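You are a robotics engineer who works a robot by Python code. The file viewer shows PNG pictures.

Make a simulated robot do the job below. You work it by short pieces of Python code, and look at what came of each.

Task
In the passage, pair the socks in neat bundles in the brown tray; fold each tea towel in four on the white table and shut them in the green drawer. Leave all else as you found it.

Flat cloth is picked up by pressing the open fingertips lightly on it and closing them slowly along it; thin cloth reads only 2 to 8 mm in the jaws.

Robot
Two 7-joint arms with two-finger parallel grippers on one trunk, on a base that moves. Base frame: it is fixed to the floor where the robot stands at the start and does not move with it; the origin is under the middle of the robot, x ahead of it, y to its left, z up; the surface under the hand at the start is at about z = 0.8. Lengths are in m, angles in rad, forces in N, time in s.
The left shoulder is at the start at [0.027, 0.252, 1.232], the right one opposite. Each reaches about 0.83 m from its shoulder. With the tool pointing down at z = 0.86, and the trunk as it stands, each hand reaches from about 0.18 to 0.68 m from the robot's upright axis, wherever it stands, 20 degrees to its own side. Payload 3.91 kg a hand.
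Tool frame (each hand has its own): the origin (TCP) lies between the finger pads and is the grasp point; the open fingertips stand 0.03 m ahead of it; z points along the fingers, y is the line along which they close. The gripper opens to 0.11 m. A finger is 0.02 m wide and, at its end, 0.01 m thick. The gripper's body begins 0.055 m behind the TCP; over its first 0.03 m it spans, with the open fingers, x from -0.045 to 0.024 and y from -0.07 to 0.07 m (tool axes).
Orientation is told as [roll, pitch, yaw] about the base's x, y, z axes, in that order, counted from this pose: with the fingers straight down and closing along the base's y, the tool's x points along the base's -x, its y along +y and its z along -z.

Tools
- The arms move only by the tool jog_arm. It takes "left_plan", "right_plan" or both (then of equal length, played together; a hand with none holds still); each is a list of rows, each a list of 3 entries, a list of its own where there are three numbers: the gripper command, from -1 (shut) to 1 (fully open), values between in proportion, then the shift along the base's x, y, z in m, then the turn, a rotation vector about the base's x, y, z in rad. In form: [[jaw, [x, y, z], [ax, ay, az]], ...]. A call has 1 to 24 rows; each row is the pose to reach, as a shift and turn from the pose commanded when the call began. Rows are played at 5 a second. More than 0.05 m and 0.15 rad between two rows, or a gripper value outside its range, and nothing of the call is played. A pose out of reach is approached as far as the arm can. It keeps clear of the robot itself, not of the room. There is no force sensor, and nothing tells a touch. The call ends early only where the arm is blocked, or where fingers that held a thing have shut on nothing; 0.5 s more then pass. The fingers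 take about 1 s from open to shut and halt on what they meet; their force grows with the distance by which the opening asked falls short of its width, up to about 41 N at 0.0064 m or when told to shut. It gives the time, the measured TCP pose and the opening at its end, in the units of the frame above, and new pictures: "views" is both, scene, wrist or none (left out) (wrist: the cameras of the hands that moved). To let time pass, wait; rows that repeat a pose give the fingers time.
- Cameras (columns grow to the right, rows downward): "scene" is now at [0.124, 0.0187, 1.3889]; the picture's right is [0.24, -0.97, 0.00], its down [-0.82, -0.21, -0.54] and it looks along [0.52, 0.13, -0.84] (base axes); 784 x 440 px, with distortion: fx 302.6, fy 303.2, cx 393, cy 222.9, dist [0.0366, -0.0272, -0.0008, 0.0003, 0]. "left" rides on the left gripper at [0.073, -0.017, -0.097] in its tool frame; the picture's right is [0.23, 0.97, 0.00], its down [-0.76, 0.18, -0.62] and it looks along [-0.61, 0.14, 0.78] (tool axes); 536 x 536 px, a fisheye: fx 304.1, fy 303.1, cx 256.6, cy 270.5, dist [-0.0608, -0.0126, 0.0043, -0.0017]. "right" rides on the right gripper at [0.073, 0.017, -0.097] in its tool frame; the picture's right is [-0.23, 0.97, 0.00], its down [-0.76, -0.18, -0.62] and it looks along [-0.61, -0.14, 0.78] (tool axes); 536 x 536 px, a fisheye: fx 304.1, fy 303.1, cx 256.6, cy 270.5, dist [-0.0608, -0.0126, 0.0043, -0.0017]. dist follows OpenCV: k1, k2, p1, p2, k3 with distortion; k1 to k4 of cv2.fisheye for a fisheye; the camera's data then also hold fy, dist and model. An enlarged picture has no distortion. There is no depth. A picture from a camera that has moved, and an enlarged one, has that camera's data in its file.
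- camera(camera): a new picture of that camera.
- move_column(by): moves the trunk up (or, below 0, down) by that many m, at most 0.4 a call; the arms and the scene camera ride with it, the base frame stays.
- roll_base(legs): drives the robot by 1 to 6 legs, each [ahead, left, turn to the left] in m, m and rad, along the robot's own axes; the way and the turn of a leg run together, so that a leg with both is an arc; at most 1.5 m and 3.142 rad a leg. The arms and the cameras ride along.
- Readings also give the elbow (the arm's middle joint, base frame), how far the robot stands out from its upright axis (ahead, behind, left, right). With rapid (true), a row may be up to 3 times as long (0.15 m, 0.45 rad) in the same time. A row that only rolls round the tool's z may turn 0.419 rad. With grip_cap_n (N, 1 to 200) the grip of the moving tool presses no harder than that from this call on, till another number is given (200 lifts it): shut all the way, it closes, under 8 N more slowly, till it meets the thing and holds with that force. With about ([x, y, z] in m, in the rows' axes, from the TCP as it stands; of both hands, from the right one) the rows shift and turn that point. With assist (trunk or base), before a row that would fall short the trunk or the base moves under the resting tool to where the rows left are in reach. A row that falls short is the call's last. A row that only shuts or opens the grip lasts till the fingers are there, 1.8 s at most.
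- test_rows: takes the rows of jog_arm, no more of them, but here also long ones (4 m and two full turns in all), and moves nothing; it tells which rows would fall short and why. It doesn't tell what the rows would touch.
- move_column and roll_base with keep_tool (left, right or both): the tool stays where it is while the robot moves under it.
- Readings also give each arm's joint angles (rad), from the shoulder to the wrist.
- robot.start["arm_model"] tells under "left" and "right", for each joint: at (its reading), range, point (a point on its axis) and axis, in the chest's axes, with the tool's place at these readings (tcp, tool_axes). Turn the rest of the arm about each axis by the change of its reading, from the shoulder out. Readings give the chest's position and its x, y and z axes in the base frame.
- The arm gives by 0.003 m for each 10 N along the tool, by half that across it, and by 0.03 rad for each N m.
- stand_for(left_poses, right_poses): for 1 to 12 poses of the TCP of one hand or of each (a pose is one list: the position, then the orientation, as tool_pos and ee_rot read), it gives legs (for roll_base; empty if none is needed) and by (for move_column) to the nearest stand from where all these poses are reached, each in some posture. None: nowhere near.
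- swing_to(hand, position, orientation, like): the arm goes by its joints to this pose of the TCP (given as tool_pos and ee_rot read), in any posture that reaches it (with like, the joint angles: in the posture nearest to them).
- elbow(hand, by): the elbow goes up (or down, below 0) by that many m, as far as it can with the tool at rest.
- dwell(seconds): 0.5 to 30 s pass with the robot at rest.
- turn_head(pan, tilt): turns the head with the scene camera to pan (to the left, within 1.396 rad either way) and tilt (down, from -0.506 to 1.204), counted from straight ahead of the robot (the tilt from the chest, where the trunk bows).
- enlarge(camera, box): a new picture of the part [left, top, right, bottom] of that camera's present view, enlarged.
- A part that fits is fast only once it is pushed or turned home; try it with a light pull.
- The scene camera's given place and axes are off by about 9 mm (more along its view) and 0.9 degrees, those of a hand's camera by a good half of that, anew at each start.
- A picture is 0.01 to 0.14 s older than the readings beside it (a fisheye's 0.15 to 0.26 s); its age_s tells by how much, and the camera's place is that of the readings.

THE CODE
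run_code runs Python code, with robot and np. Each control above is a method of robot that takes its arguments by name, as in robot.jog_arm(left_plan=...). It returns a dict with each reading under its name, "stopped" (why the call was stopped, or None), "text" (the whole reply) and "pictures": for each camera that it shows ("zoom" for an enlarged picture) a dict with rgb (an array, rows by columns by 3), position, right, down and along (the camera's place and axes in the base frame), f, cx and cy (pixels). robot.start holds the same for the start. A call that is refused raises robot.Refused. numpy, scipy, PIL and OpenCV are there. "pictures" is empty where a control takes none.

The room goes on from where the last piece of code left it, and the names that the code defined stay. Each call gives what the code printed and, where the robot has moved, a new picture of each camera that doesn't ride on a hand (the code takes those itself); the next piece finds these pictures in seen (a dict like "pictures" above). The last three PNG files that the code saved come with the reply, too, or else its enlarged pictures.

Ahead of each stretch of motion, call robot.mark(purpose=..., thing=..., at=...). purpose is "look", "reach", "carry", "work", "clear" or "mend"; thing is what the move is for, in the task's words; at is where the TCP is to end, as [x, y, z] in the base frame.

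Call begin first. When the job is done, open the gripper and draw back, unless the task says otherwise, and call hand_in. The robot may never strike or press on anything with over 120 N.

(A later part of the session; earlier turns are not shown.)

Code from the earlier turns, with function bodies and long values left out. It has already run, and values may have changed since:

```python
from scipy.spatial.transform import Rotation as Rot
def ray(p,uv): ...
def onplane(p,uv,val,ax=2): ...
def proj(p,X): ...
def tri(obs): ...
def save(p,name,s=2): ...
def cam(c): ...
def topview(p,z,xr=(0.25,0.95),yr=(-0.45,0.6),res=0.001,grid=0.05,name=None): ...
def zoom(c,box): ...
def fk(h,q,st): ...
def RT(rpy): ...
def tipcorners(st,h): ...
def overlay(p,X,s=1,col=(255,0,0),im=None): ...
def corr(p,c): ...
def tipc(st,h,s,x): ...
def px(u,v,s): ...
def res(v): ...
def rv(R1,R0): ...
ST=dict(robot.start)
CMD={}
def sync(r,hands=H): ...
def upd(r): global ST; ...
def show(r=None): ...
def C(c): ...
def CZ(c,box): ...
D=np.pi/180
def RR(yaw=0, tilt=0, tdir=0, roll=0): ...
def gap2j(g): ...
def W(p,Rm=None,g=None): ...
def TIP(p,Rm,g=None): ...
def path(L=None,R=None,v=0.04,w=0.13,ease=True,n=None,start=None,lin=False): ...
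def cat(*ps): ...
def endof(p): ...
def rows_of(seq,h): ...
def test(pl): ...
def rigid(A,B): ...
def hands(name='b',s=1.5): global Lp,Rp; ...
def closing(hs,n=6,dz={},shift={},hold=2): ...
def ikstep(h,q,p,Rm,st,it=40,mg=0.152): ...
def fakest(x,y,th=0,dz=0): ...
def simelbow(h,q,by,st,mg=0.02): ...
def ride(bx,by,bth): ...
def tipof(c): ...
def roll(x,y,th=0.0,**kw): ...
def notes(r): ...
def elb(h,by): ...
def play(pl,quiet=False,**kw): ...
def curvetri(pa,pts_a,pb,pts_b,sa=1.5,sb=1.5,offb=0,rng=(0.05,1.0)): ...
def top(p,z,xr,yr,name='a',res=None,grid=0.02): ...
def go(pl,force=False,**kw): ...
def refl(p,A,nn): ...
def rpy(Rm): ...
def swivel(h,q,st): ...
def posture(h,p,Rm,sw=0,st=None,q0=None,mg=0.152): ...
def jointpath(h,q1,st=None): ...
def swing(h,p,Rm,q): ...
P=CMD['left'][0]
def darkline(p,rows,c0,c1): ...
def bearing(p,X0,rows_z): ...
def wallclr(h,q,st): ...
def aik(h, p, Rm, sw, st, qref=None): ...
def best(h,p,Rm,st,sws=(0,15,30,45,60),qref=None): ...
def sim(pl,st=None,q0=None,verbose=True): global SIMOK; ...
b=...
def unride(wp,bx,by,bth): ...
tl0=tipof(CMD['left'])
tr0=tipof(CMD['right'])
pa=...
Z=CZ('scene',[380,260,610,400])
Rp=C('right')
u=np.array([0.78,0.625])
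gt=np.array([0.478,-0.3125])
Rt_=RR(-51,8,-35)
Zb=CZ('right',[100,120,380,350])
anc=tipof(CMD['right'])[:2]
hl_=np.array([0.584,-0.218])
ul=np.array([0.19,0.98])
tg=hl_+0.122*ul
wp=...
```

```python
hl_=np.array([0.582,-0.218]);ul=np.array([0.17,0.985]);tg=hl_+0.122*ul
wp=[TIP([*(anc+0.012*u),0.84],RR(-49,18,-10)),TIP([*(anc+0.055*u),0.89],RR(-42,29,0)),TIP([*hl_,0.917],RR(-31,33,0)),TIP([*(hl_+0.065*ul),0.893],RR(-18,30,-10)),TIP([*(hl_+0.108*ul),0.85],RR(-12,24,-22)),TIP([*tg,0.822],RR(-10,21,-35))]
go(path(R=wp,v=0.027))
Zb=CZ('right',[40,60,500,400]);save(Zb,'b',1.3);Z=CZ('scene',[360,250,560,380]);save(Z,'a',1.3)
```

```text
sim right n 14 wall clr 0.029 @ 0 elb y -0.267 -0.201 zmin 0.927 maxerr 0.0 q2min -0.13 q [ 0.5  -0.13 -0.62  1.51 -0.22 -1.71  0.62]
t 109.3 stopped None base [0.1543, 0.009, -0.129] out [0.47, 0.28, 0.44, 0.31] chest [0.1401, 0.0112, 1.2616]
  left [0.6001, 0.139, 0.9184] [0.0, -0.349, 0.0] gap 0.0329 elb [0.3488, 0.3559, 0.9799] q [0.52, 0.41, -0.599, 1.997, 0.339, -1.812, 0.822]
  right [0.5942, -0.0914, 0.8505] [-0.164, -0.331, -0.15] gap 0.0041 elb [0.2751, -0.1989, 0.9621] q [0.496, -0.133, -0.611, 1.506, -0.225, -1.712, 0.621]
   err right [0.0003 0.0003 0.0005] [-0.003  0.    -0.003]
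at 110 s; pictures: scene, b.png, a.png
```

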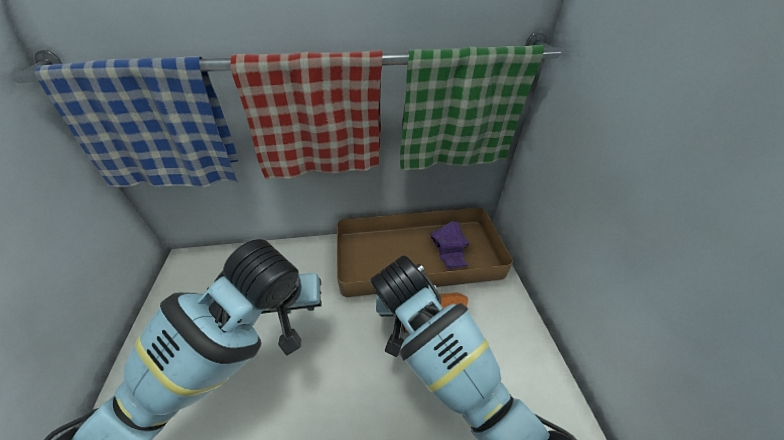

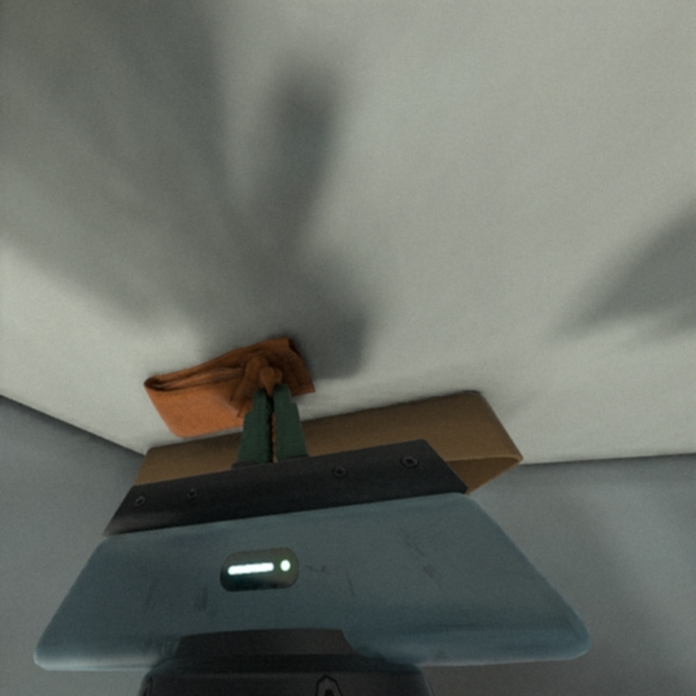

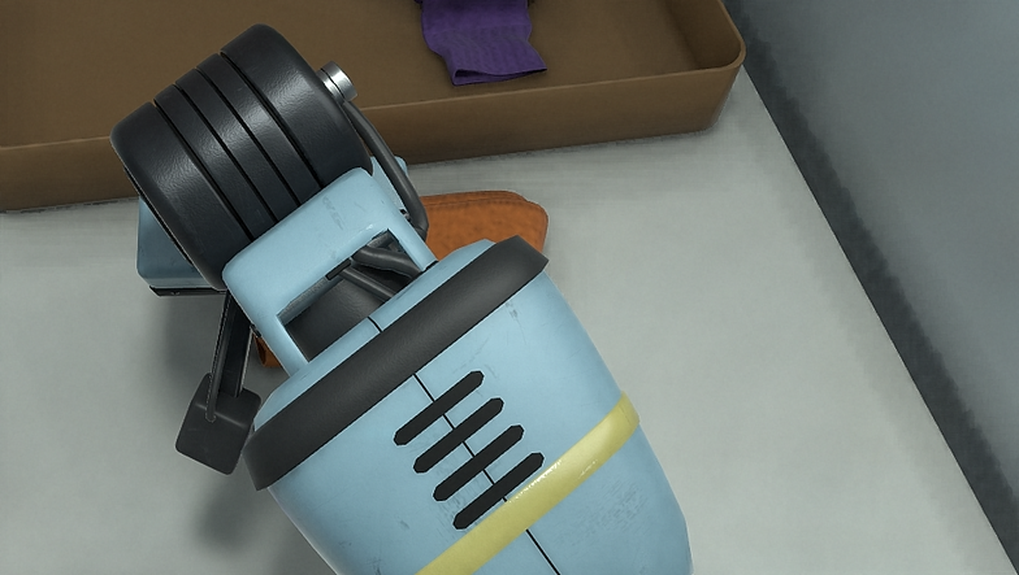

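```python
robot.mark(purpose='clear',thing='orange socks',at=[0.595,-0.13,0.89])
Re=CMD['right'][1]
pb=path(R=[TIP([*(tg+0.003*ul),0.823],Re,0.034)],n=3,ease=False)
pc=path(R=[TIP([*(tg+0.008*ul),0.85],RR(-10,18,-25),0.04),TIP([*(tg-0.03*ul),0.862],RR(-10,15,-5),0.046)],start=endof(pb),v=0.025)
go(cat(pb,pc))
Rp=C('right');top(Rp,0.812,(0.53,0.67),(-0.28,-0.04),'a',grid=0.01);Zb=CZ('right',[40,100,400,380]);save(Zb,'b',1.3)
```

```text
sim right n 7 wall clr 0.095 @ 0 elb y -0.22 -0.196 zmin 0.959 maxerr 0.0 q2min -0.15 q [ 0.48 -0.08 -0.45  1.7  -0.02 -1.81  0.49]
t 111.6 stopped None base [0.1543, 0.0091, -0.129] out [0.48, 0.28, 0.44, 0.31] chest [0.1402, 0.0114, 1.2617]
  left [0.6002, 0.1393, 0.9182] [0.0, -0.347, 0.0] gap 0.0329 elb [0.3491, 0.356, 0.9809] q [0.52, 0.41, -0.599, 1.997, 0.339, -1.812, 0.822]
  right [0.5901, -0.1261, 0.891] [0.021, -0.263, -0.173] gap 0.0472 elb [0.2732, -0.2241, 0.9588] q [0.487, -0.07, -0.457, 1.698, -0.009, -1.812, 0.503]
   err right [0.0002 0.0006 0.    ] [-0.003 -0.002  0.004]
at 112 s; pictures: scene, a.png, b.png
```

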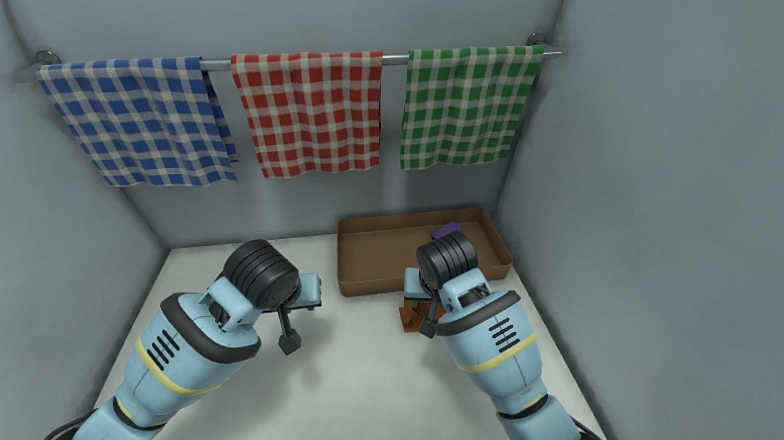

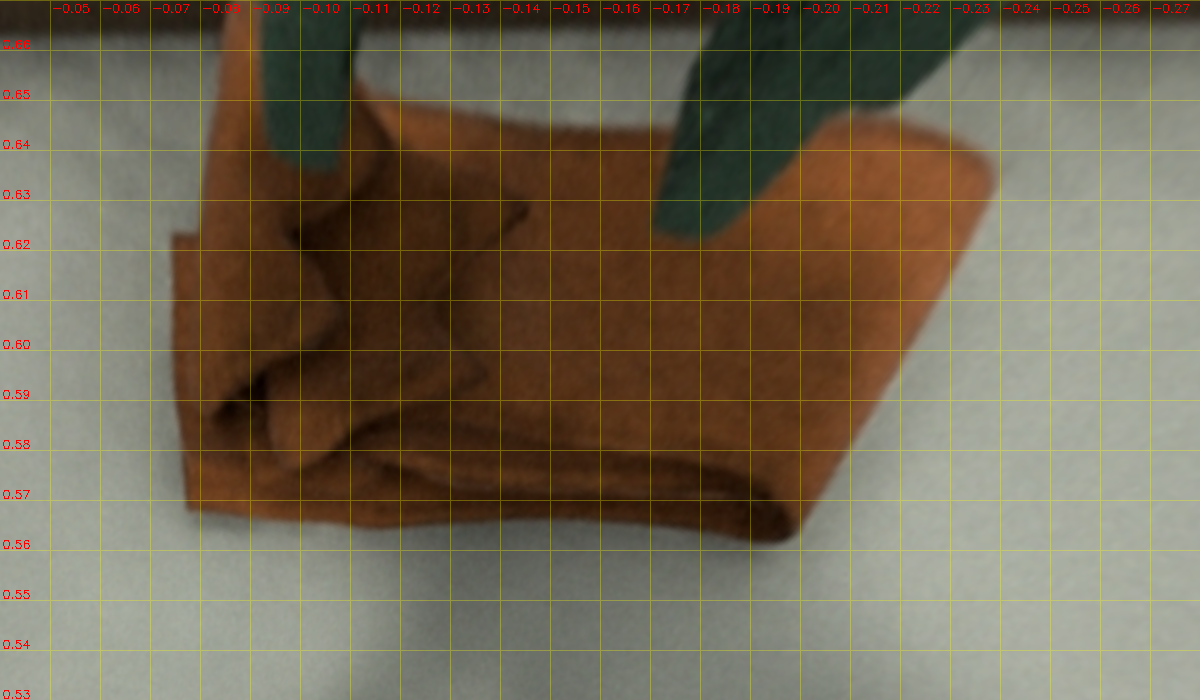

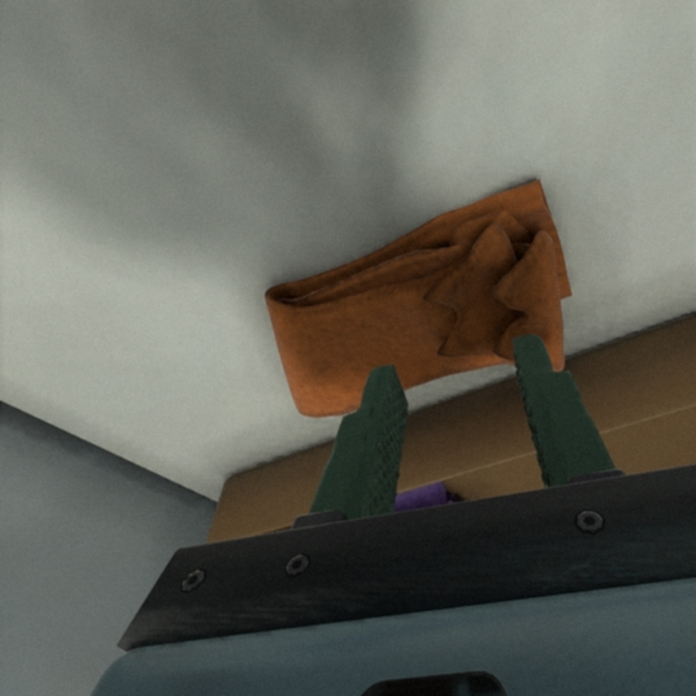

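```python
gm=np.array([0.603,-0.155]);Rm_=RR(-4,3,0)
robot.mark(purpose='reach',thing='orange socks',at=[*gm,0.836])
go(path(R=[TIP([*gm,0.83],RR(-5,7,0),0.048),TIP([*gm,0.8055],Rm_)],v=0.02))
Zb=CZ('right',[100,80,420,340]);save(Zb,'a',1.2)
play(closing(['right'],n=8))
Zb=CZ('right',[100,80,420,340]);save(Zb,'b',1.2)
```

```text
sim right n 5 wall clr 0.085 @ 2 elb y -0.239 -0.229 zmin 0.961 maxerr 0.0002 q2min -0.06 q [ 0.58 -0.04 -0.4   1.41  0.12 -1.79  0.35]
t 113.1 stopped None base [0.1543, 0.009, -0.129] out [0.51, 0.28, 0.44, 0.31] chest [0.1393, 0.0116, 1.2618]
  left [0.5996, 0.1392, 0.9182] [0.0, -0.349, 0.0] gap 0.0329 elb [0.3491, 0.356, 0.9809] q [0.518, 0.41, -0.6, 1.995, 0.339, -1.81, 0.822]
  right [0.6019, -0.1552, 0.8387] [0.009, -0.054, -0.072] gap 0.0472 elb [0.2991, -0.2369, 0.9731] q [0.578, -0.045, -0.393, 1.412, 0.124, -1.792, 0.351]
   err right [ 0.0005 -0.0002  0.0032] [ 0.005 -0.002 -0.002]
t 116.0 stopped None base [0.1543, 0.009, -0.129] out [0.51, 0.28, 0.44, 0.31] chest [0.1398, 0.0116, 1.2617]
  left [0.5998, 0.1393, 0.9184] [0.0, -0.349, 0.0] gap 0.0329 elb [0.3491, 0.356, 0.9809] q [0.52, 0.41, -0.599, 1.997, 0.339, -1.812, 0.822]
  right [0.6024, -0.155, 0.8387] [0.004, -0.054, -0.066] gap 0.0094 elb [0.2999, -0.2361, 0.9731] q [0.581, -0.045, -0.398, 1.41, 0.12, -1.794, 0.349]
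   err right [0.001  0.     0.0032] [ 0.    -0.002  0.004]
at 116 s; pictures: scene, a.png, b.png
```

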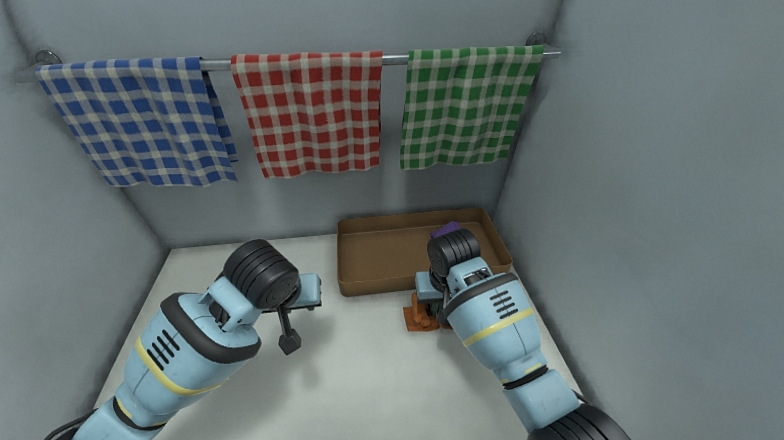

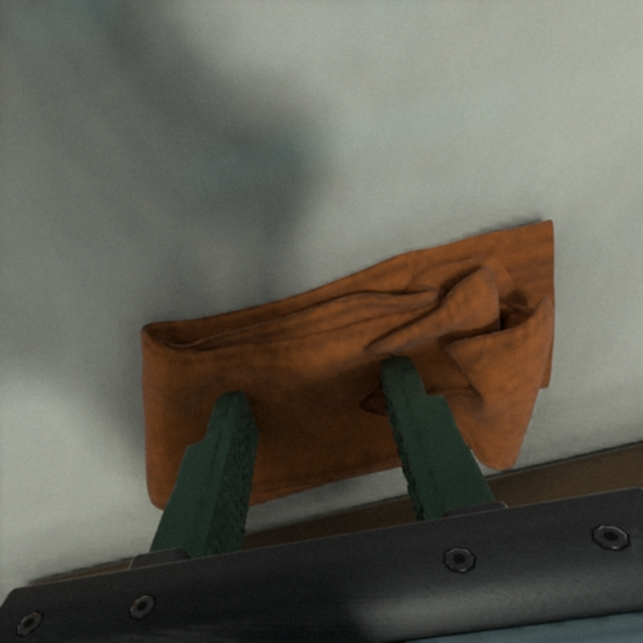

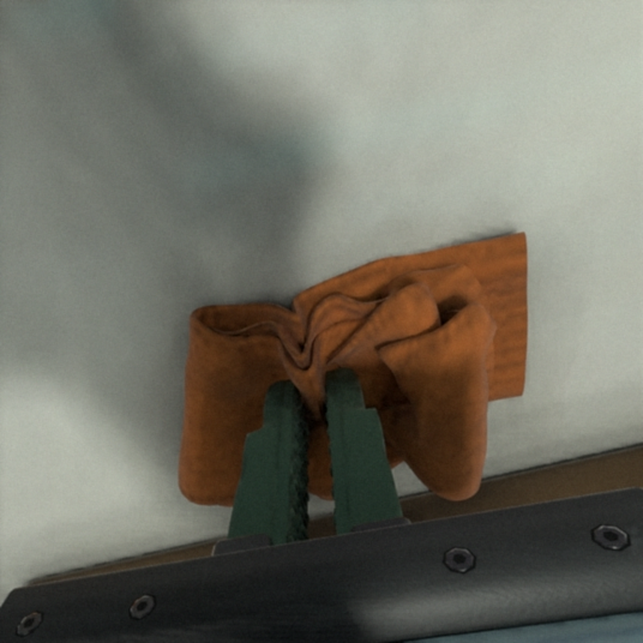

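```python
ty=-0.08
robot.mark(purpose='carry',thing='orange sock bundle to the brown tray',at=[0.77,ty,0.85])
pa=path(R=[TIP([*gm,0.85],RR(4,12,0)),TIP([0.615,-0.14,0.915],RR(35,27,3)),TIP([0.68,-0.11,0.948],RR(70,36,6)),TIP([0.765,ty-0.004,0.93],RR(90,39,7)),TIP([0.818,ty,0.882],RR(92,39,7))],v=0.035,w=0.145)
pb=path(R=[TIP([0.816,ty,0.858],RR(92,38,7)),TIP([0.802,ty,0.84],RR(92,34,6)),TIP([0.783,ty,0.826],RR(92,29,6))],v=0.016,start=endof(pa))
sim(cat(pa,pb));t=test(cat(pa,pb))
if SIMOK and 'every row' in t['text']:
    play(pa);Zb=CZ('right',[60,60,460,400]);save(Zb,'b',1.3);Z=CZ('scene',[340,190,520,300]);save(Z,'a',1.3)
```

```text
sim right n 22 wall clr 0.01 @ 9 elb y -0.314 -0.224 zmin 0.964 maxerr 0.0001 q2min -0.09 q [ 1.04 -0.09 -0.92  0.74  0.42 -1.01 -1.02]
 test: every row is in reach
t 119.8 stopped None base [0.1543, 0.009, -0.129] out [0.68, 0.28, 0.44, 0.32] chest [0.1402, 0.0115, 1.2616]
  left [0.6002, 0.1391, 0.9184] [0.0, -0.349, 0.0] gap 0.0329 elb [0.3491, 0.356, 0.9809] q [0.52, 0.41, -0.599, 1.997, 0.339, -1.812, 0.822]
  right [0.7991, -0.0823, 0.9057] [-0.677, -0.06, 1.62] gap 0.0081 elb [0.4079, -0.2392, 1.0769] q [1.061, -0.045, -0.906, 0.85, 0.349, -0.956, -0.96]
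   err right [-0.0002  0.      0.0004] [ 0.005  0.002 -0.005]
at 120 s; pictures: scene, b.png, a.png
```

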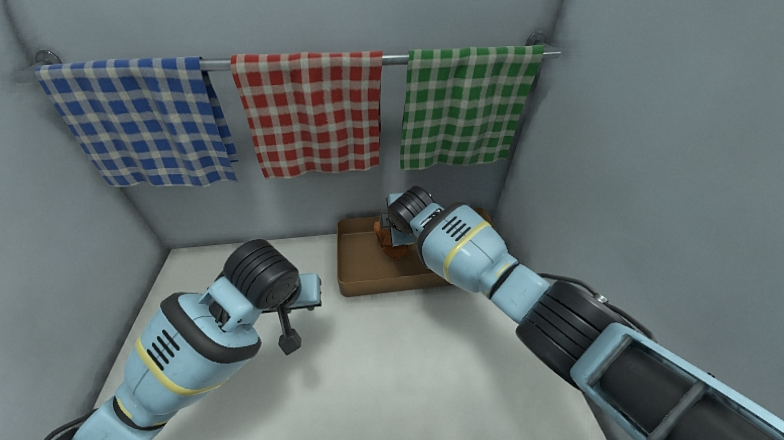

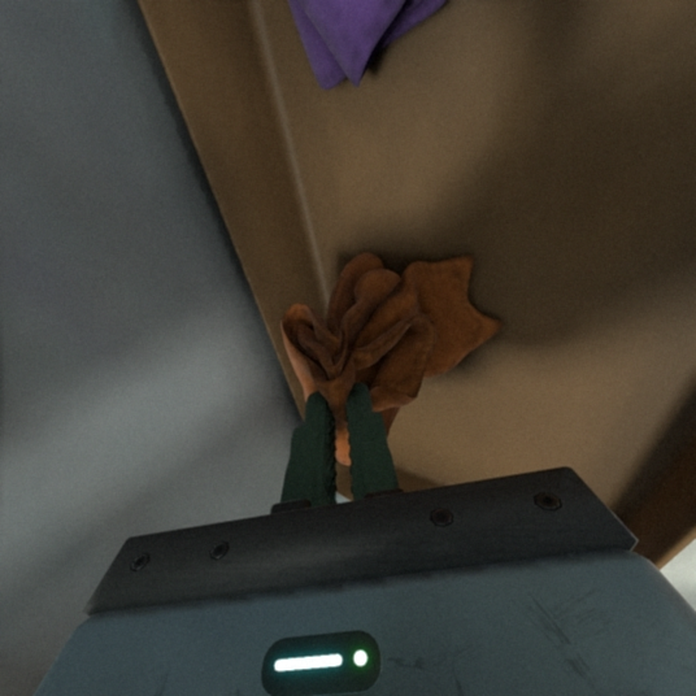

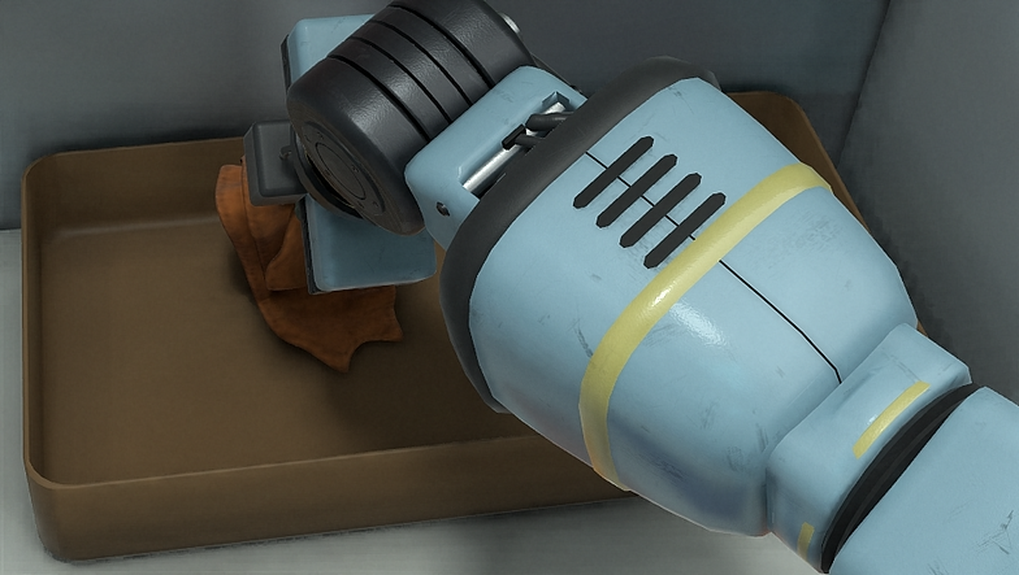

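```python
pb=path(R=[TIP([0.814,ty,0.858],RR(92,38,7)),TIP([0.80,ty,0.84],RR(92,34,6)),TIP([0.782,ty,0.827],RR(92,28,6))],v=0.016)
go(pb);Zb=CZ('right',[60,60,460,400]);save(Zb,'b',1.3);Z=CZ('scene',[340,190,520,300]);save(Z,'a',1.3)
```

```text
sim right n 5 wall clr 0.088 @ 0 elb y -0.236 -0.223 zmin 1.073 maxerr 0.0001 q2min -0.09 q [ 1.05 -0.09 -0.91  0.73  0.43 -1.03 -1.03]
t 122.1 stopped None base [0.1543, 0.009, -0.129] out [0.65, 0.28, 0.44, 0.31] chest [0.1401, 0.0116, 1.2616]
  left [0.6001, 0.1392, 0.9181] [0.0, -0.347, 0.0] gap 0.0329 elb [0.3491, 0.356, 0.9809] q [0.518, 0.41, -0.6, 1.997, 0.339, -1.81, 0.822]
  right [0.7688, -0.0818, 0.8538] [-0.49, -0.035, 1.611] gap 0.0079 elb [0.4049, -0.222, 1.0752] q [1.045, -0.094, -0.906, 0.726, 0.421, -1.026, -1.028]
   err right [ 0.0008 -0.0003  0.0003] [ 0.002 -0.002 -0.003]
at 122 s; pictures: scene, b.png, a.png
```

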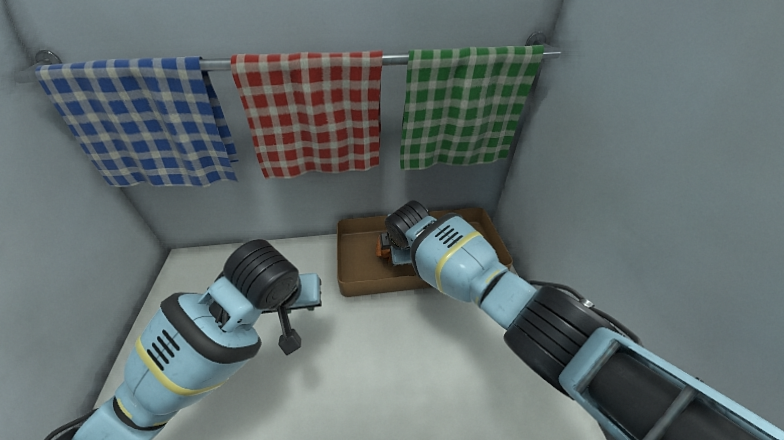

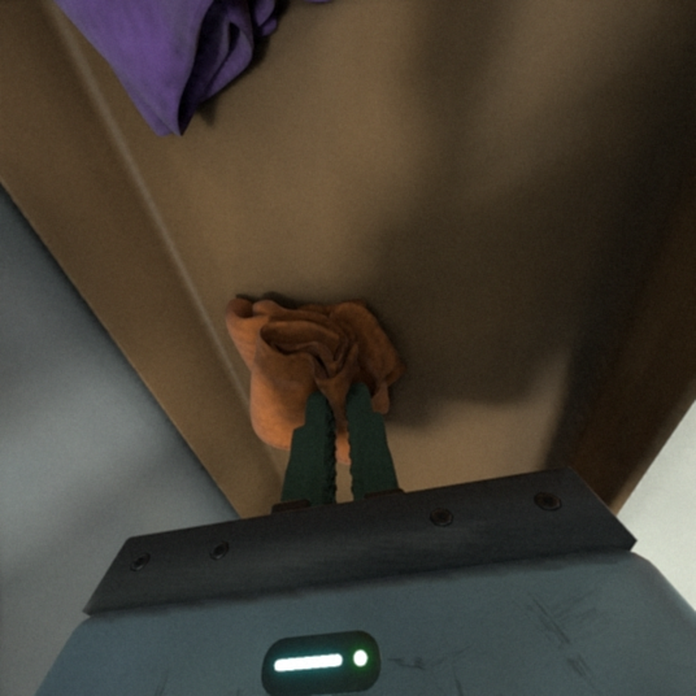

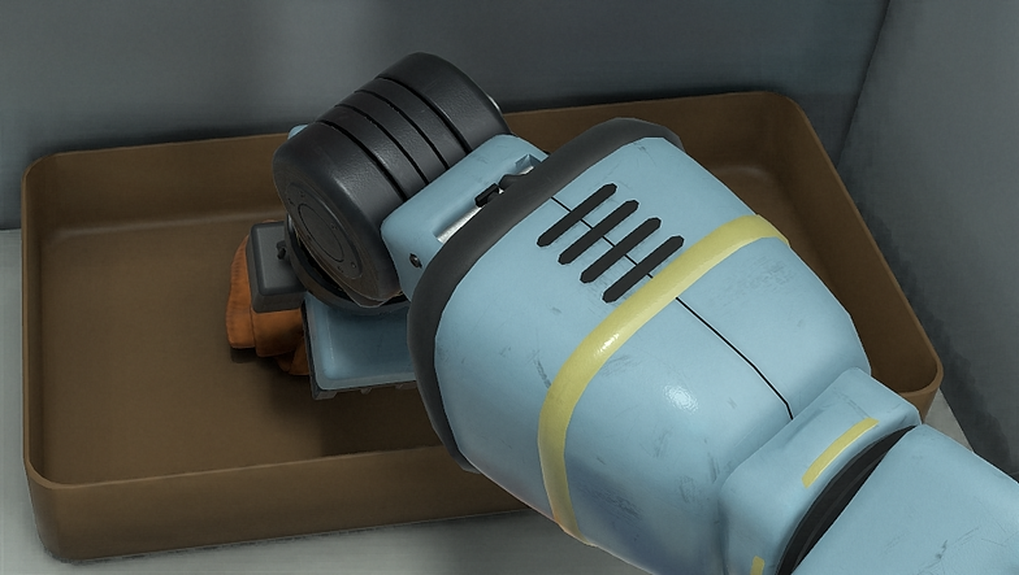

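```python
robot.mark(purpose='clear',thing='orange sock bundle',at=[0.68,-0.2,0.92])
Re=CMD['right'][1]
pb=path(R=[TIP([0.781,ty,0.83],Re,0.034)],n=3,ease=False)
pc=path(R=[TIP([0.765,ty-0.002,0.865],Re,0.036),TIP([0.735,-0.12,0.89],RR(91,24,3)),TIP([0.685,-0.21,0.885],RR(90,13,0),0.036)],start=endof(pb),v=0.035)
go(cat(pb,pc))
Z=CZ('scene',[340,190,520,300]);save(Z,'a',1.3);Rp=C('right');top(Rp,0.806,(0.66,0.9),(-0.36,-0.0),'b')
P=CMD['left'][0];b=ST['robot x, y, heading'];Mb=Rot.from_euler('z',b[2]).as_matrix()
for y,z in ((0.1,0.76),(0.1,0.69),(0.16,0.72)):
    Rt=Mb@RR(0,35,180)
    xs=np.arange(0.24,-0.1,-0.02)
    rows=[[-1,list(Mb@np.array([x,y,z])+[b[0],b[1],0]-P),list(rv(Rt,CMD['left'][1]))] for x in xs]
    print(y,z,robot.test_rows(left_plan=rows)['text'][:170])
```

```text
sim right n 10 wall clr -0.027 @ 9 elb y -0.351 -0.223 zmin 1.052 maxerr 0.0001 q2min -0.09 q [ 0.94  0.3  -0.8   1.37  0.63 -1.6  -1.04]
Traceback (most recent call last):
  File "code71", line 6, in <module>
    go(cat(pb,pc))
    ~~^^^^^^^^^^^^
  File "code36", line 21, in go
    if not ok and not force: raise RuntimeError('not played')
                             ^^^^^^^^^^^^^^^^^^^^^^^^^^^^^^^^
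RuntimeError: not played
at 122 s; pictures: scene
```

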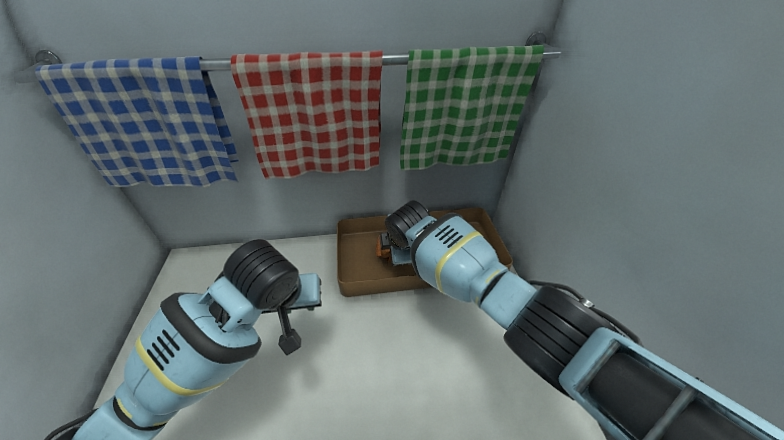

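```python
pc=path(R=[TIP([0.765,ty-0.002,0.865],Re,0.036),TIP([0.745,-0.095,0.895],RR(91,26,4),0.036)],start=endof(pb),v=0.035)
go(cat(pb,pc))
Ph,Rh,_=TIP([0.68,-0.225,0.888],RR(90,13,0))
q1,e,m=aik('right',Ph,Rh,0,ST,ST['right_joint angles']);print(q1,e,m);T,E=jointpath('right',q1)
assert T[:,2].min()>0.875 and E[:,1].min()>-0.3
robot.mark(purpose='mend',thing='loose cuff of the purple sock bundle',at=[0.72,-0.23,0.835])
swing('right',Ph,Rh,q1)
Z=CZ('scene',[340,190,520,300]);save(Z,'a',1.3);Rp=C('right');top(Rp,0.806,(0.66,0.9),(-0.36,-0.0),'b')
P=CMD['left'][0];b=ST['robot x, y, heading'];Mb=Rot.from_euler('z',b[2]).as_matrix()
for y,z in ((0.1,0.76),(0.1,0.69),(0.16,0.72)):
    Rt=Mb@RR(0,35,180)
    xs=np.arange(0.24,-0.1,-0.02)
    rows=[[-1,list(Mb@np.array([x,y,z])+[b[0],b[1],0]-P),list(rv(Rt,CMD['left'][1]))] for x in xs]
    print(y,z,robot.test_rows(left_plan=rows)['text'][:170])
```

```text
sim right n 7 wall clr 0.051 @ 6 elb y -0.273 -0.223 zmin 1.06 maxerr 0.0 q2min -0.09 q [ 1.    0.06 -0.89  1.18  0.44 -1.37 -0.93]
t 127.0 stopped None base [0.1543, 0.009, -0.129] out [0.62, 0.28, 0.44, 0.32] chest [0.1403, 0.0116, 1.2616]
  left [0.6002, 0.1393, 0.9182] [0.0, -0.347, 0.0] gap 0.0329 elb [0.3491, 0.356, 0.9809] q [0.52, 0.41, -0.599, 1.997, 0.339, -1.812, 0.822]
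  right [0.732, -0.0965, 0.922] [-0.45, -0.023, 1.594] gap 0.0371 elb [0.3941, -0.272, 1.0601] q [1.002, 0.059, -0.885, 1.182, 0.435, -1.374, -0.937]
   err right [ 0.0001 -0.0006  0.    ] [-0.     0.003  0.001]
[ 0.717  -0.0905 -0.1339  1.4065 -0.0073 -1.7769 -1.5416] 5.171860644478825e-16 0.23025019689584236
 jp tip min [ 0.68  -0.225  0.888] max [ 0.7445 -0.0944  0.9121] elb y -0.272 -0.234
t 129.1 stopped None base [0.1543, 0.009, -0.129] out [0.59, 0.28, 0.44, 0.31] chest [0.1406, 0.0116, 1.2614]
  left [0.6001, 0.1392, 0.9182] [0.0, -0.349, 0.0] gap 0.0329 elb [0.3489, 0.3559, 0.9799] q [0.52, 0.41, -0.599, 1.998, 0.339, -1.812, 0.822]
  right [0.6735, -0.2256, 0.9173] [-0.23, 0.0, 1.574] gap 0.0371 elb [0.339, -0.234, 1.0002] q [0.716, -0.093, -0.131, 1.41, -0.01, -1.775, -1.548]
0.1 0.76 left hand would fall short: row 12, 13, 14, 15, 16, 17 (row 12: the arm would meet the robot's body; short by 0.021 m and 0.0 rad; no clear posture reaches the last pose 
0.1 0.69 left hand would fall short: row 11, 12, 13, 14, 15, 16, 17 (row 11: the arm would meet the robot's body; short by 0.017 m and 0.0 rad; no clear posture reaches the last p
0.16 0.72 left hand would fall short: row 12, 13, 14, 15, 16, 17 (row 12: the arm would meet the robot's body; short by 0.022 m and 0.0 rad; no clear posture reaches the last pose
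at 129 s; pictures: scene, a.png, b.png
```

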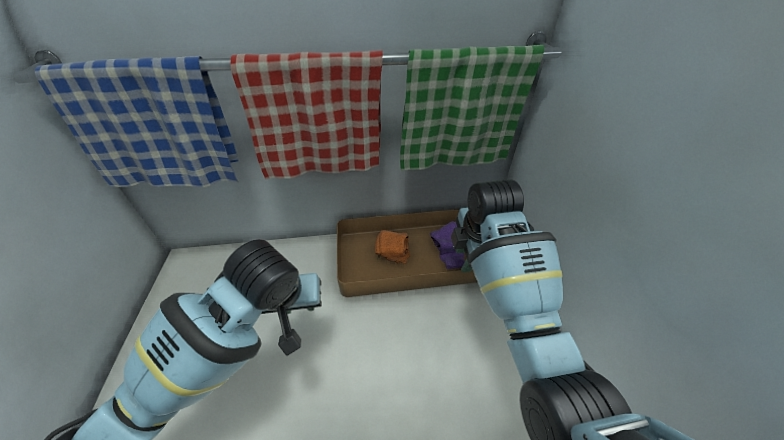

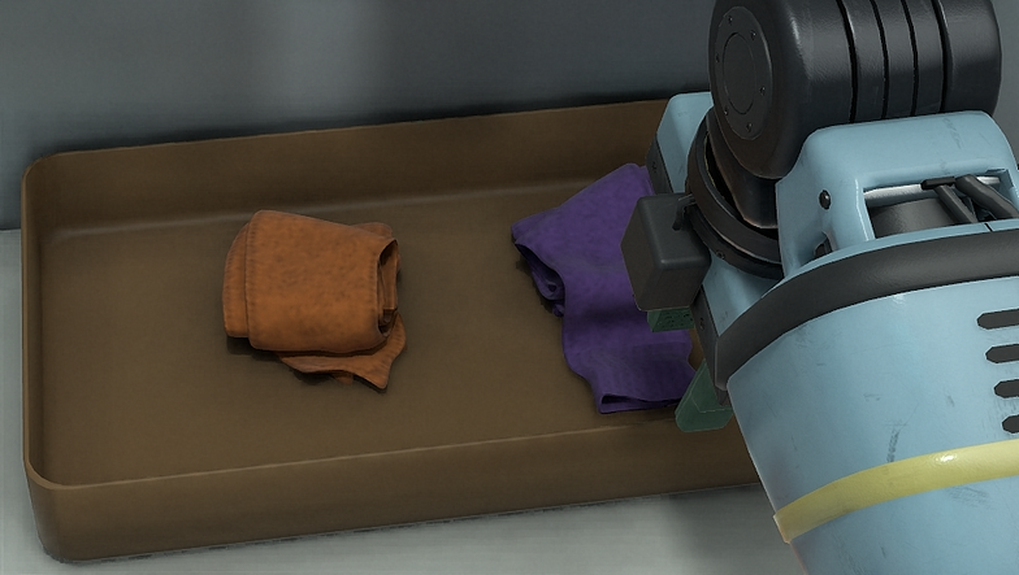

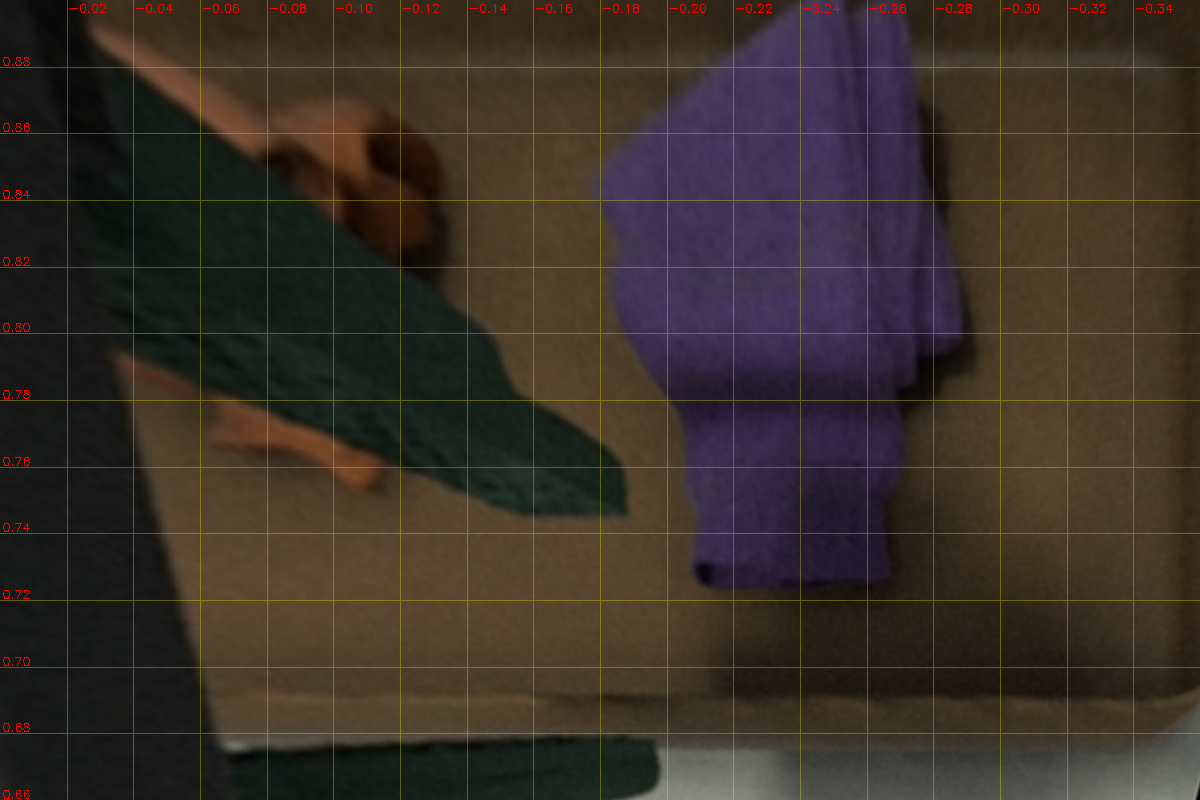

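```python
roll(0.19,0.01,-4*D)
gc=np.array([0.744,-0.237]);Rc=RR(90,2,0)
go(path(R=[TIP([gc[0]-0.003,gc[1]+0.008,0.85],RR(90,7,0),0.032),TIP([*gc,0.82],Rc),TIP([*gc,0.8055],Rc)],v=0.022))
Zb=CZ('right',[100,80,420,340]);save(Zb,'a',1.2)
```

```text
t 130.6 stopped None base [0.1927, 0.0105, -0.067] out [0.59, 0.28, 0.44, 0.31] chest [0.1756, 0.0112, 1.2617]
  left [0.6275, 0.165, 0.9187] [0.0, -0.349, 0.057] gap 0.0329 elb [0.365, 0.3669, 0.98] q [0.52, 0.41, -0.599, 1.998, 0.339, -1.812, 0.822]
  right [0.7215, -0.1942, 0.9177] [-0.228, 0.0, 1.632] gap 0.0371 elb [0.3892, -0.2219, 1.001] q [0.717, -0.093, -0.133, 1.407, -0.009, -1.777, -1.546]
 sim right n 6 wall clr 0.054 @ 5 elb y -0.241 -0.227 zmin 1.004 maxerr 0.0001 q2min -0.08 q [ 0.88 -0.05 -0.07  0.87  0.01 -1.59 -1.56]
t 132.3 stopped None base [0.1929, 0.0105, -0.067] out [0.62, 0.28, 0.44, 0.31] chest [0.1762, 0.0115, 1.2615]
  left [0.6282, 0.1654, 0.9183] [0.0, -0.348, 0.058] gap 0.0329 elb [0.365, 0.3669, 0.98] q [0.52, 0.41, -0.599, 1.997, 0.339, -1.812, 0.822]
  right [0.7444, -0.2371, 0.8366] [-0.037, 0.002, 1.571] gap 0.0311 elb [0.429, -0.2419, 1.0388] q [0.887, -0.044, -0.084, 0.867, 0.024, -1.592, -1.552]
   err right [ 0.0014 -0.0001  0.0011] [-0.002 -0.002  0.   ]
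at 132 s; pictures: scene, a.png
```

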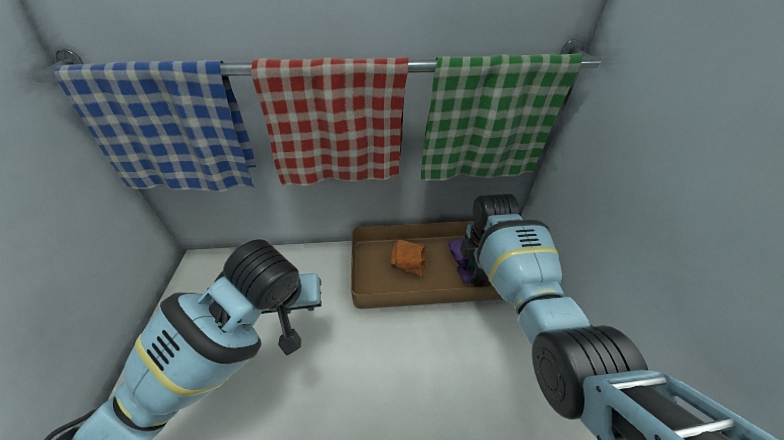

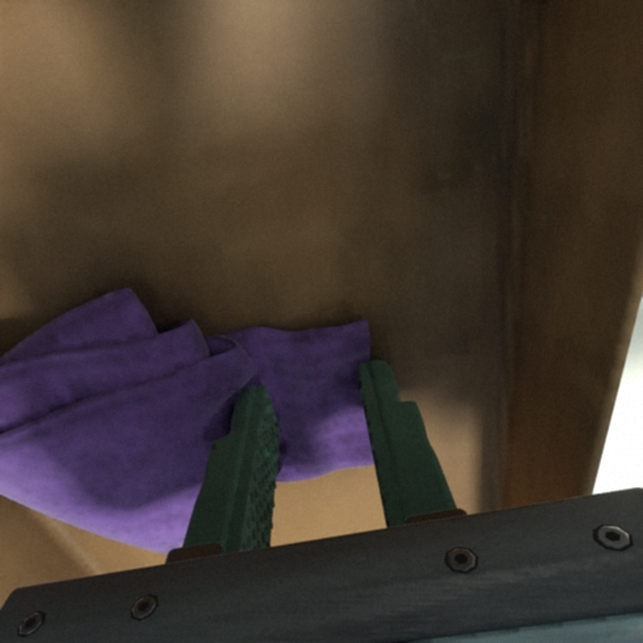

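```python
play(closing(['right'],n=6,dz={'right':-0.001},shift={'right':[0.011,0,0]}))
Zb=CZ('right',[100,80,420,340]);save(Zb,'a',1.0)
assert ST['right_finger_gap']>0.0012
go(path(R=[TIP([0.758,-0.237,0.835],RR(90,10,0)),TIP([0.782,-0.236,0.863],RR(90,19,0)),TIP([0.812,-0.235,0.858],RR(90,24,0)),TIP([0.828,-0.234,0.842],RR(90,26,0))],v=0.02))
Zb=CZ('right',[100,80,420,340]);save(Zb,'b',1.2)
```

```text
t 134.0 stopped None base [0.1928, 0.0105, -0.067] out [0.63, 0.28, 0.44, 0.31] chest [0.1761, 0.0116, 1.2614]
  left [0.628, 0.1654, 0.9184] [0.0, -0.349, 0.057] gap 0.0329 elb [0.365, 0.3669, 0.98] q [0.52, 0.41, -0.599, 1.997, 0.339, -1.812, 0.822]
  right [0.7548, -0.2371, 0.8365] [-0.035, 0.002, 1.571] gap 0.0041 elb [0.441, -0.2421, 1.0519] q [0.939, -0.047, -0.084, 0.77, 0.026, -1.548, -1.552]
   err right [ 0.0008 -0.0001  0.002 ] [-0.002 -0.     0.   ]
 sim right n 7 wall clr 0.054 @ 0 elb y -0.243 -0.241 zmin 1.016 maxerr 0.0001 q2min -0.04 q [ 0.86 -0.04 -0.09  0.96  0.01 -1.24 -1.54]
t 135.8 stopped None base [0.1928, 0.0105, -0.067] out [0.67, 0.28, 0.44, 0.31] chest [0.1765, 0.0114, 1.2615]
  left [0.6284, 0.1653, 0.9187] [0.0, -0.349, 0.057] gap 0.0329 elb [0.365, 0.3669, 0.98] q [0.52, 0.41, -0.599, 1.998, 0.339, -1.812, 0.822]
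  right [0.8163, -0.2335, 0.8697] [-0.45, 0.0, 1.573] gap 0.004 elb [0.4251, -0.243, 1.0342] q [0.867, -0.04, -0.101, 0.949, 0.026, -1.239, -1.536]
   err right [0.0015 0.0005 0.0007] [-0.     0.004  0.002]
at 136 s; pictures: scene, a.png, b.png
```

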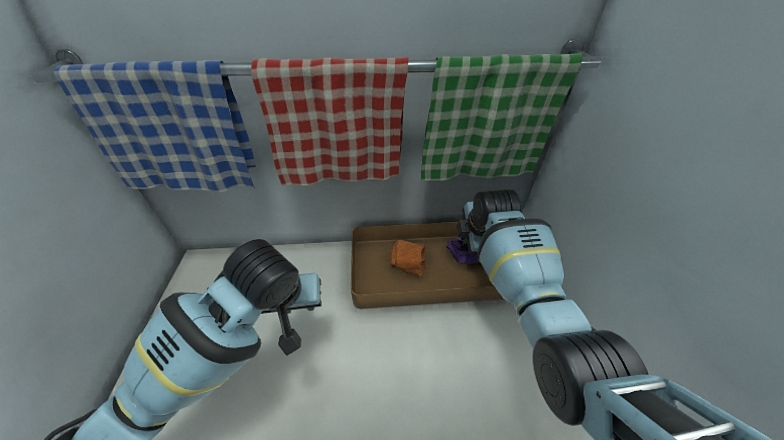

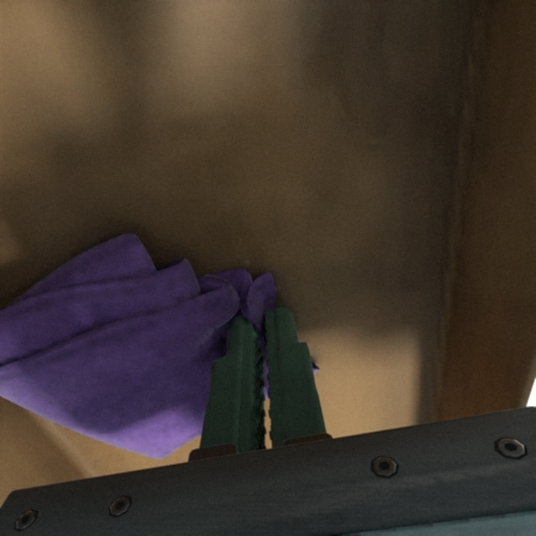

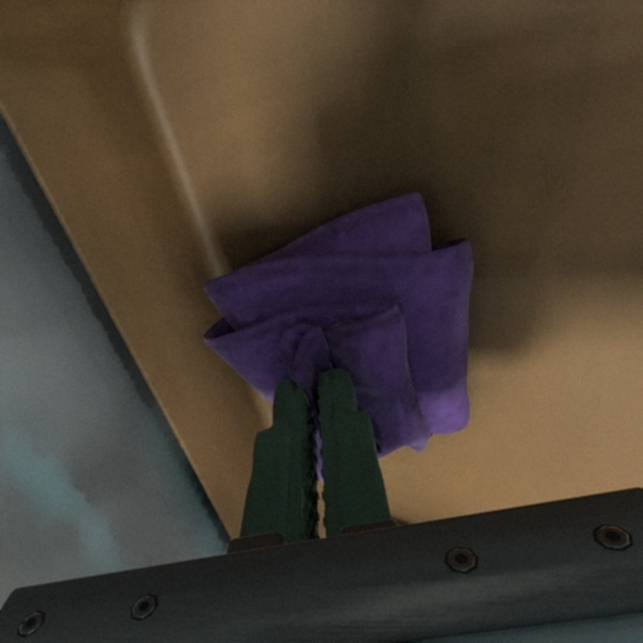

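```python
Re=RR(90,27,0)
pa=path(R=[TIP([0.833,-0.234,0.835],Re)],n=2)
robot.mark(purpose='clear',thing='purple sock bundle',at=[0.66,-0.25,0.96])
pb=path(R=[TIP([0.837,-0.234,0.84],Re,0.028)],n=3,ease=False,start=endof(pa))
pc=path(R=[TIP([0.83,-0.234,0.872],RR(90,30,0),0.03),TIP([0.78,-0.24,0.91],RR(90,38,0)),TIP([0.72,-0.255,0.97],RR(90,50,-3),0.034)],start=endof(pb),v=0.035)
go(cat(pa,pb,pc))
Z=CZ('scene',[345,200,525,310]);save(Z,'a',1.3)
Rp=C('right');save(Rp,'b',1.5)
```

```text
sim right n 12 wall clr 0.041 @ 11 elb y -0.26 -0.243 zmin 0.945 maxerr 0.0002 q2min -0.04 q [ 0.39  0.04 -0.1   1.98 -0.01 -1.37 -1.53]
t 138.7 stopped None base [0.1929, 0.0105, -0.067] out [0.56, 0.28, 0.44, 0.33] chest [0.1771, 0.0114, 1.2613]
  left [0.6285, 0.1653, 0.9186] [-0.002, -0.349, 0.057] gap 0.0329 elb [0.365, 0.3681, 0.98] q [0.522, 0.41, -0.599, 2.0, 0.339, -1.813, 0.822]
  right [0.6973, -0.2539, 0.9895] [-0.874, 0.042, 1.552] gap 0.0338 elb [0.2922, -0.2519, 0.945] q [0.386, 0.014, -0.08, 1.984, -0.019, -1.367, -1.56]
   err right [ 0.0002 -0.0001  0.0002] [-0.002 -0.002 -0.   ]
at 139 s; pictures: scene, a.png, b.png
```

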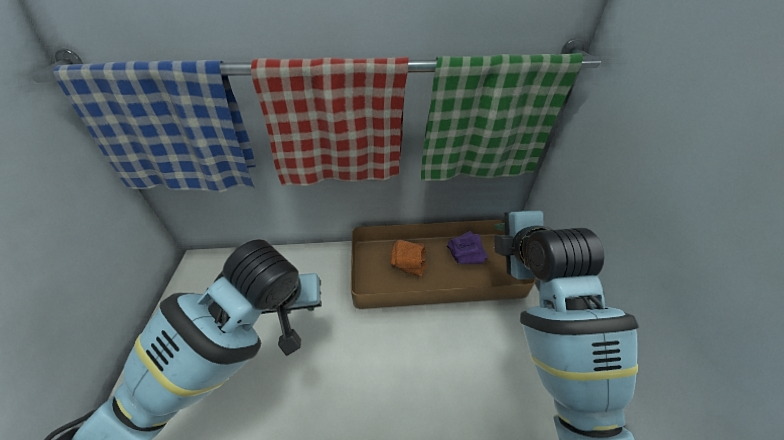

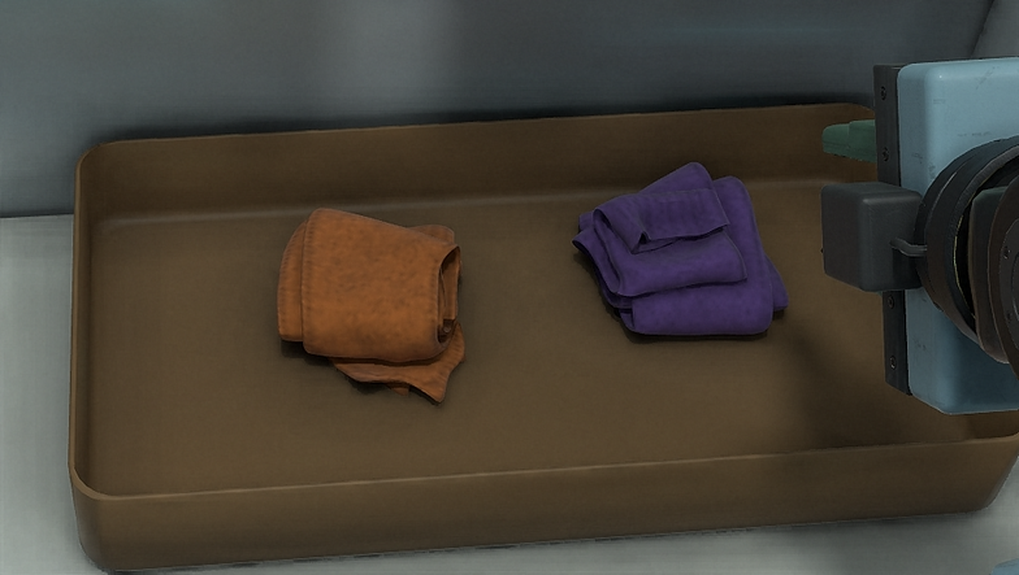

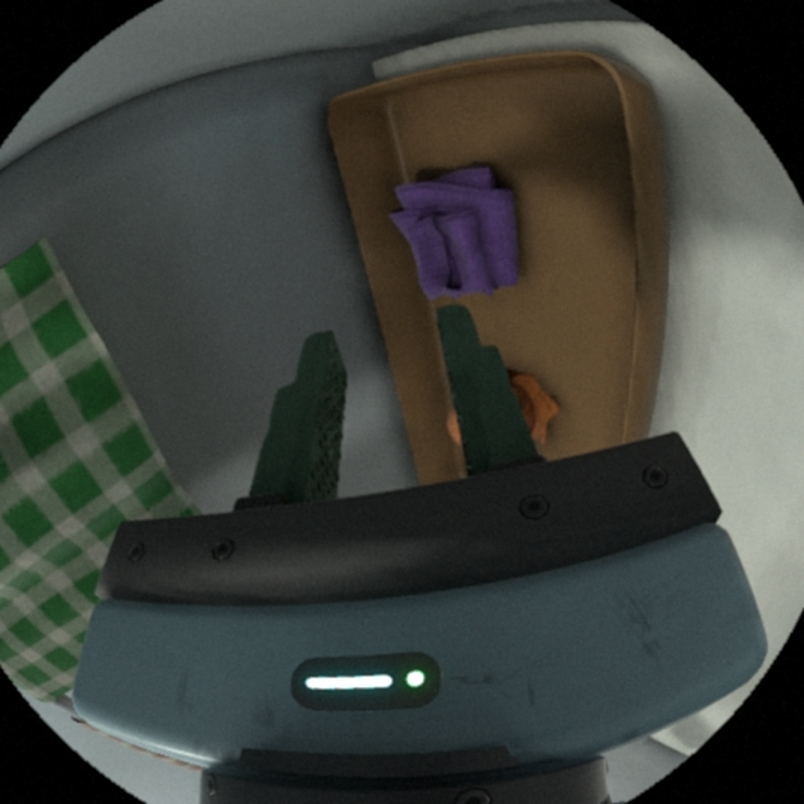

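```python
Za=CZ('scene',[395,40,525,113]);Zb=CZ('scene',[510,30,640,103]);Zc=CZ('scene',[380,120,510,193])
save(Za,'a',1.3);save(Zb,'b',1.3);save(Zc,'c',1.3)
def RH(h,tilt,td): return RR((-90 if h=='left' else 90)+td,tilt,td)
for B in[tuple(ST['robot x, y, heading']),(0.10,0.0,-10*D)]:
  s2=fakest(*B)
  for x,z in((0.70,1.27),(0.83,1.273),(0.72,1.44)):
    o=[]
    for h,y,td in(('left',-0.12,-14),('right',-0.298,-10)):
        Rm=RH(h,75 if z<1.4 else 85,td);a=best(h,TIP([x,y,z],Rm)[0],Rm,s2,qref=[1.3,0.1,-0.4,1.6,0.2,-1.0,-1.2 if h=='right' else -1.2]);o+=[round(a[0],2),a[1],None if a[2] is None else a[2].round(2)]
    print(np.round(B,2),x,z,*o)
```

```text
[ 0.19  0.01 -0.07] 0.7 1.27 1.42 45 [ 1.25 -0.14 -0.95  1.83 -0.13 -1.7  -0.72] 0.64 0 [ 0.84 -0.01 -0.01  2.29 -0.11 -1.69 -1.56]
[ 0.19  0.01 -0.07] 0.83 1.273 1.6 45 [ 1.36 -0.12 -0.88  1.39 -0.02 -1.31 -0.74] 0.64 0 [ 1.01 -0.02 -0.02  1.79 -0.13 -1.36 -1.51]
[ 0.19  0.01 -0.07] 0.72 1.44 1.61 60 [ 1.68 -0.12 -0.91  1.63  0.08 -1.63 -0.66] 0.67 0 [ 1.28 -0.01 -0.01  2.06 -0.12 -1.72 -1.58]
[ 0.1   0.   -0.17] 0.7 1.27 1.59 30 [ 1.16 -0.11 -0.68  1.68 -0.21 -1.49 -0.93] 0.64 0 [ 0.98 -0.11 -0.1   1.83 -0.14 -1.39 -1.51]
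[ 0.1   0.   -0.17] 0.83 1.273 1.55 30 [ 1.36 -0.13 -0.6   1.12 -0.11 -1.09 -0.95] 0.64 0 [ 1.26 -0.14 -0.07  1.17 -0.17 -1.01 -1.44]
[ 0.1   0.   -0.17] 0.72 1.44 2.17 45 [ 1.58 -0.06 -0.72  1.46 -0.02 -1.44 -0.85] 0.66 0 [ 1.35 -0.15 -0.05  1.6  -0.15 -1.35 -1.52]
at 139 s; pictures: a.png, b.png, c.png
```

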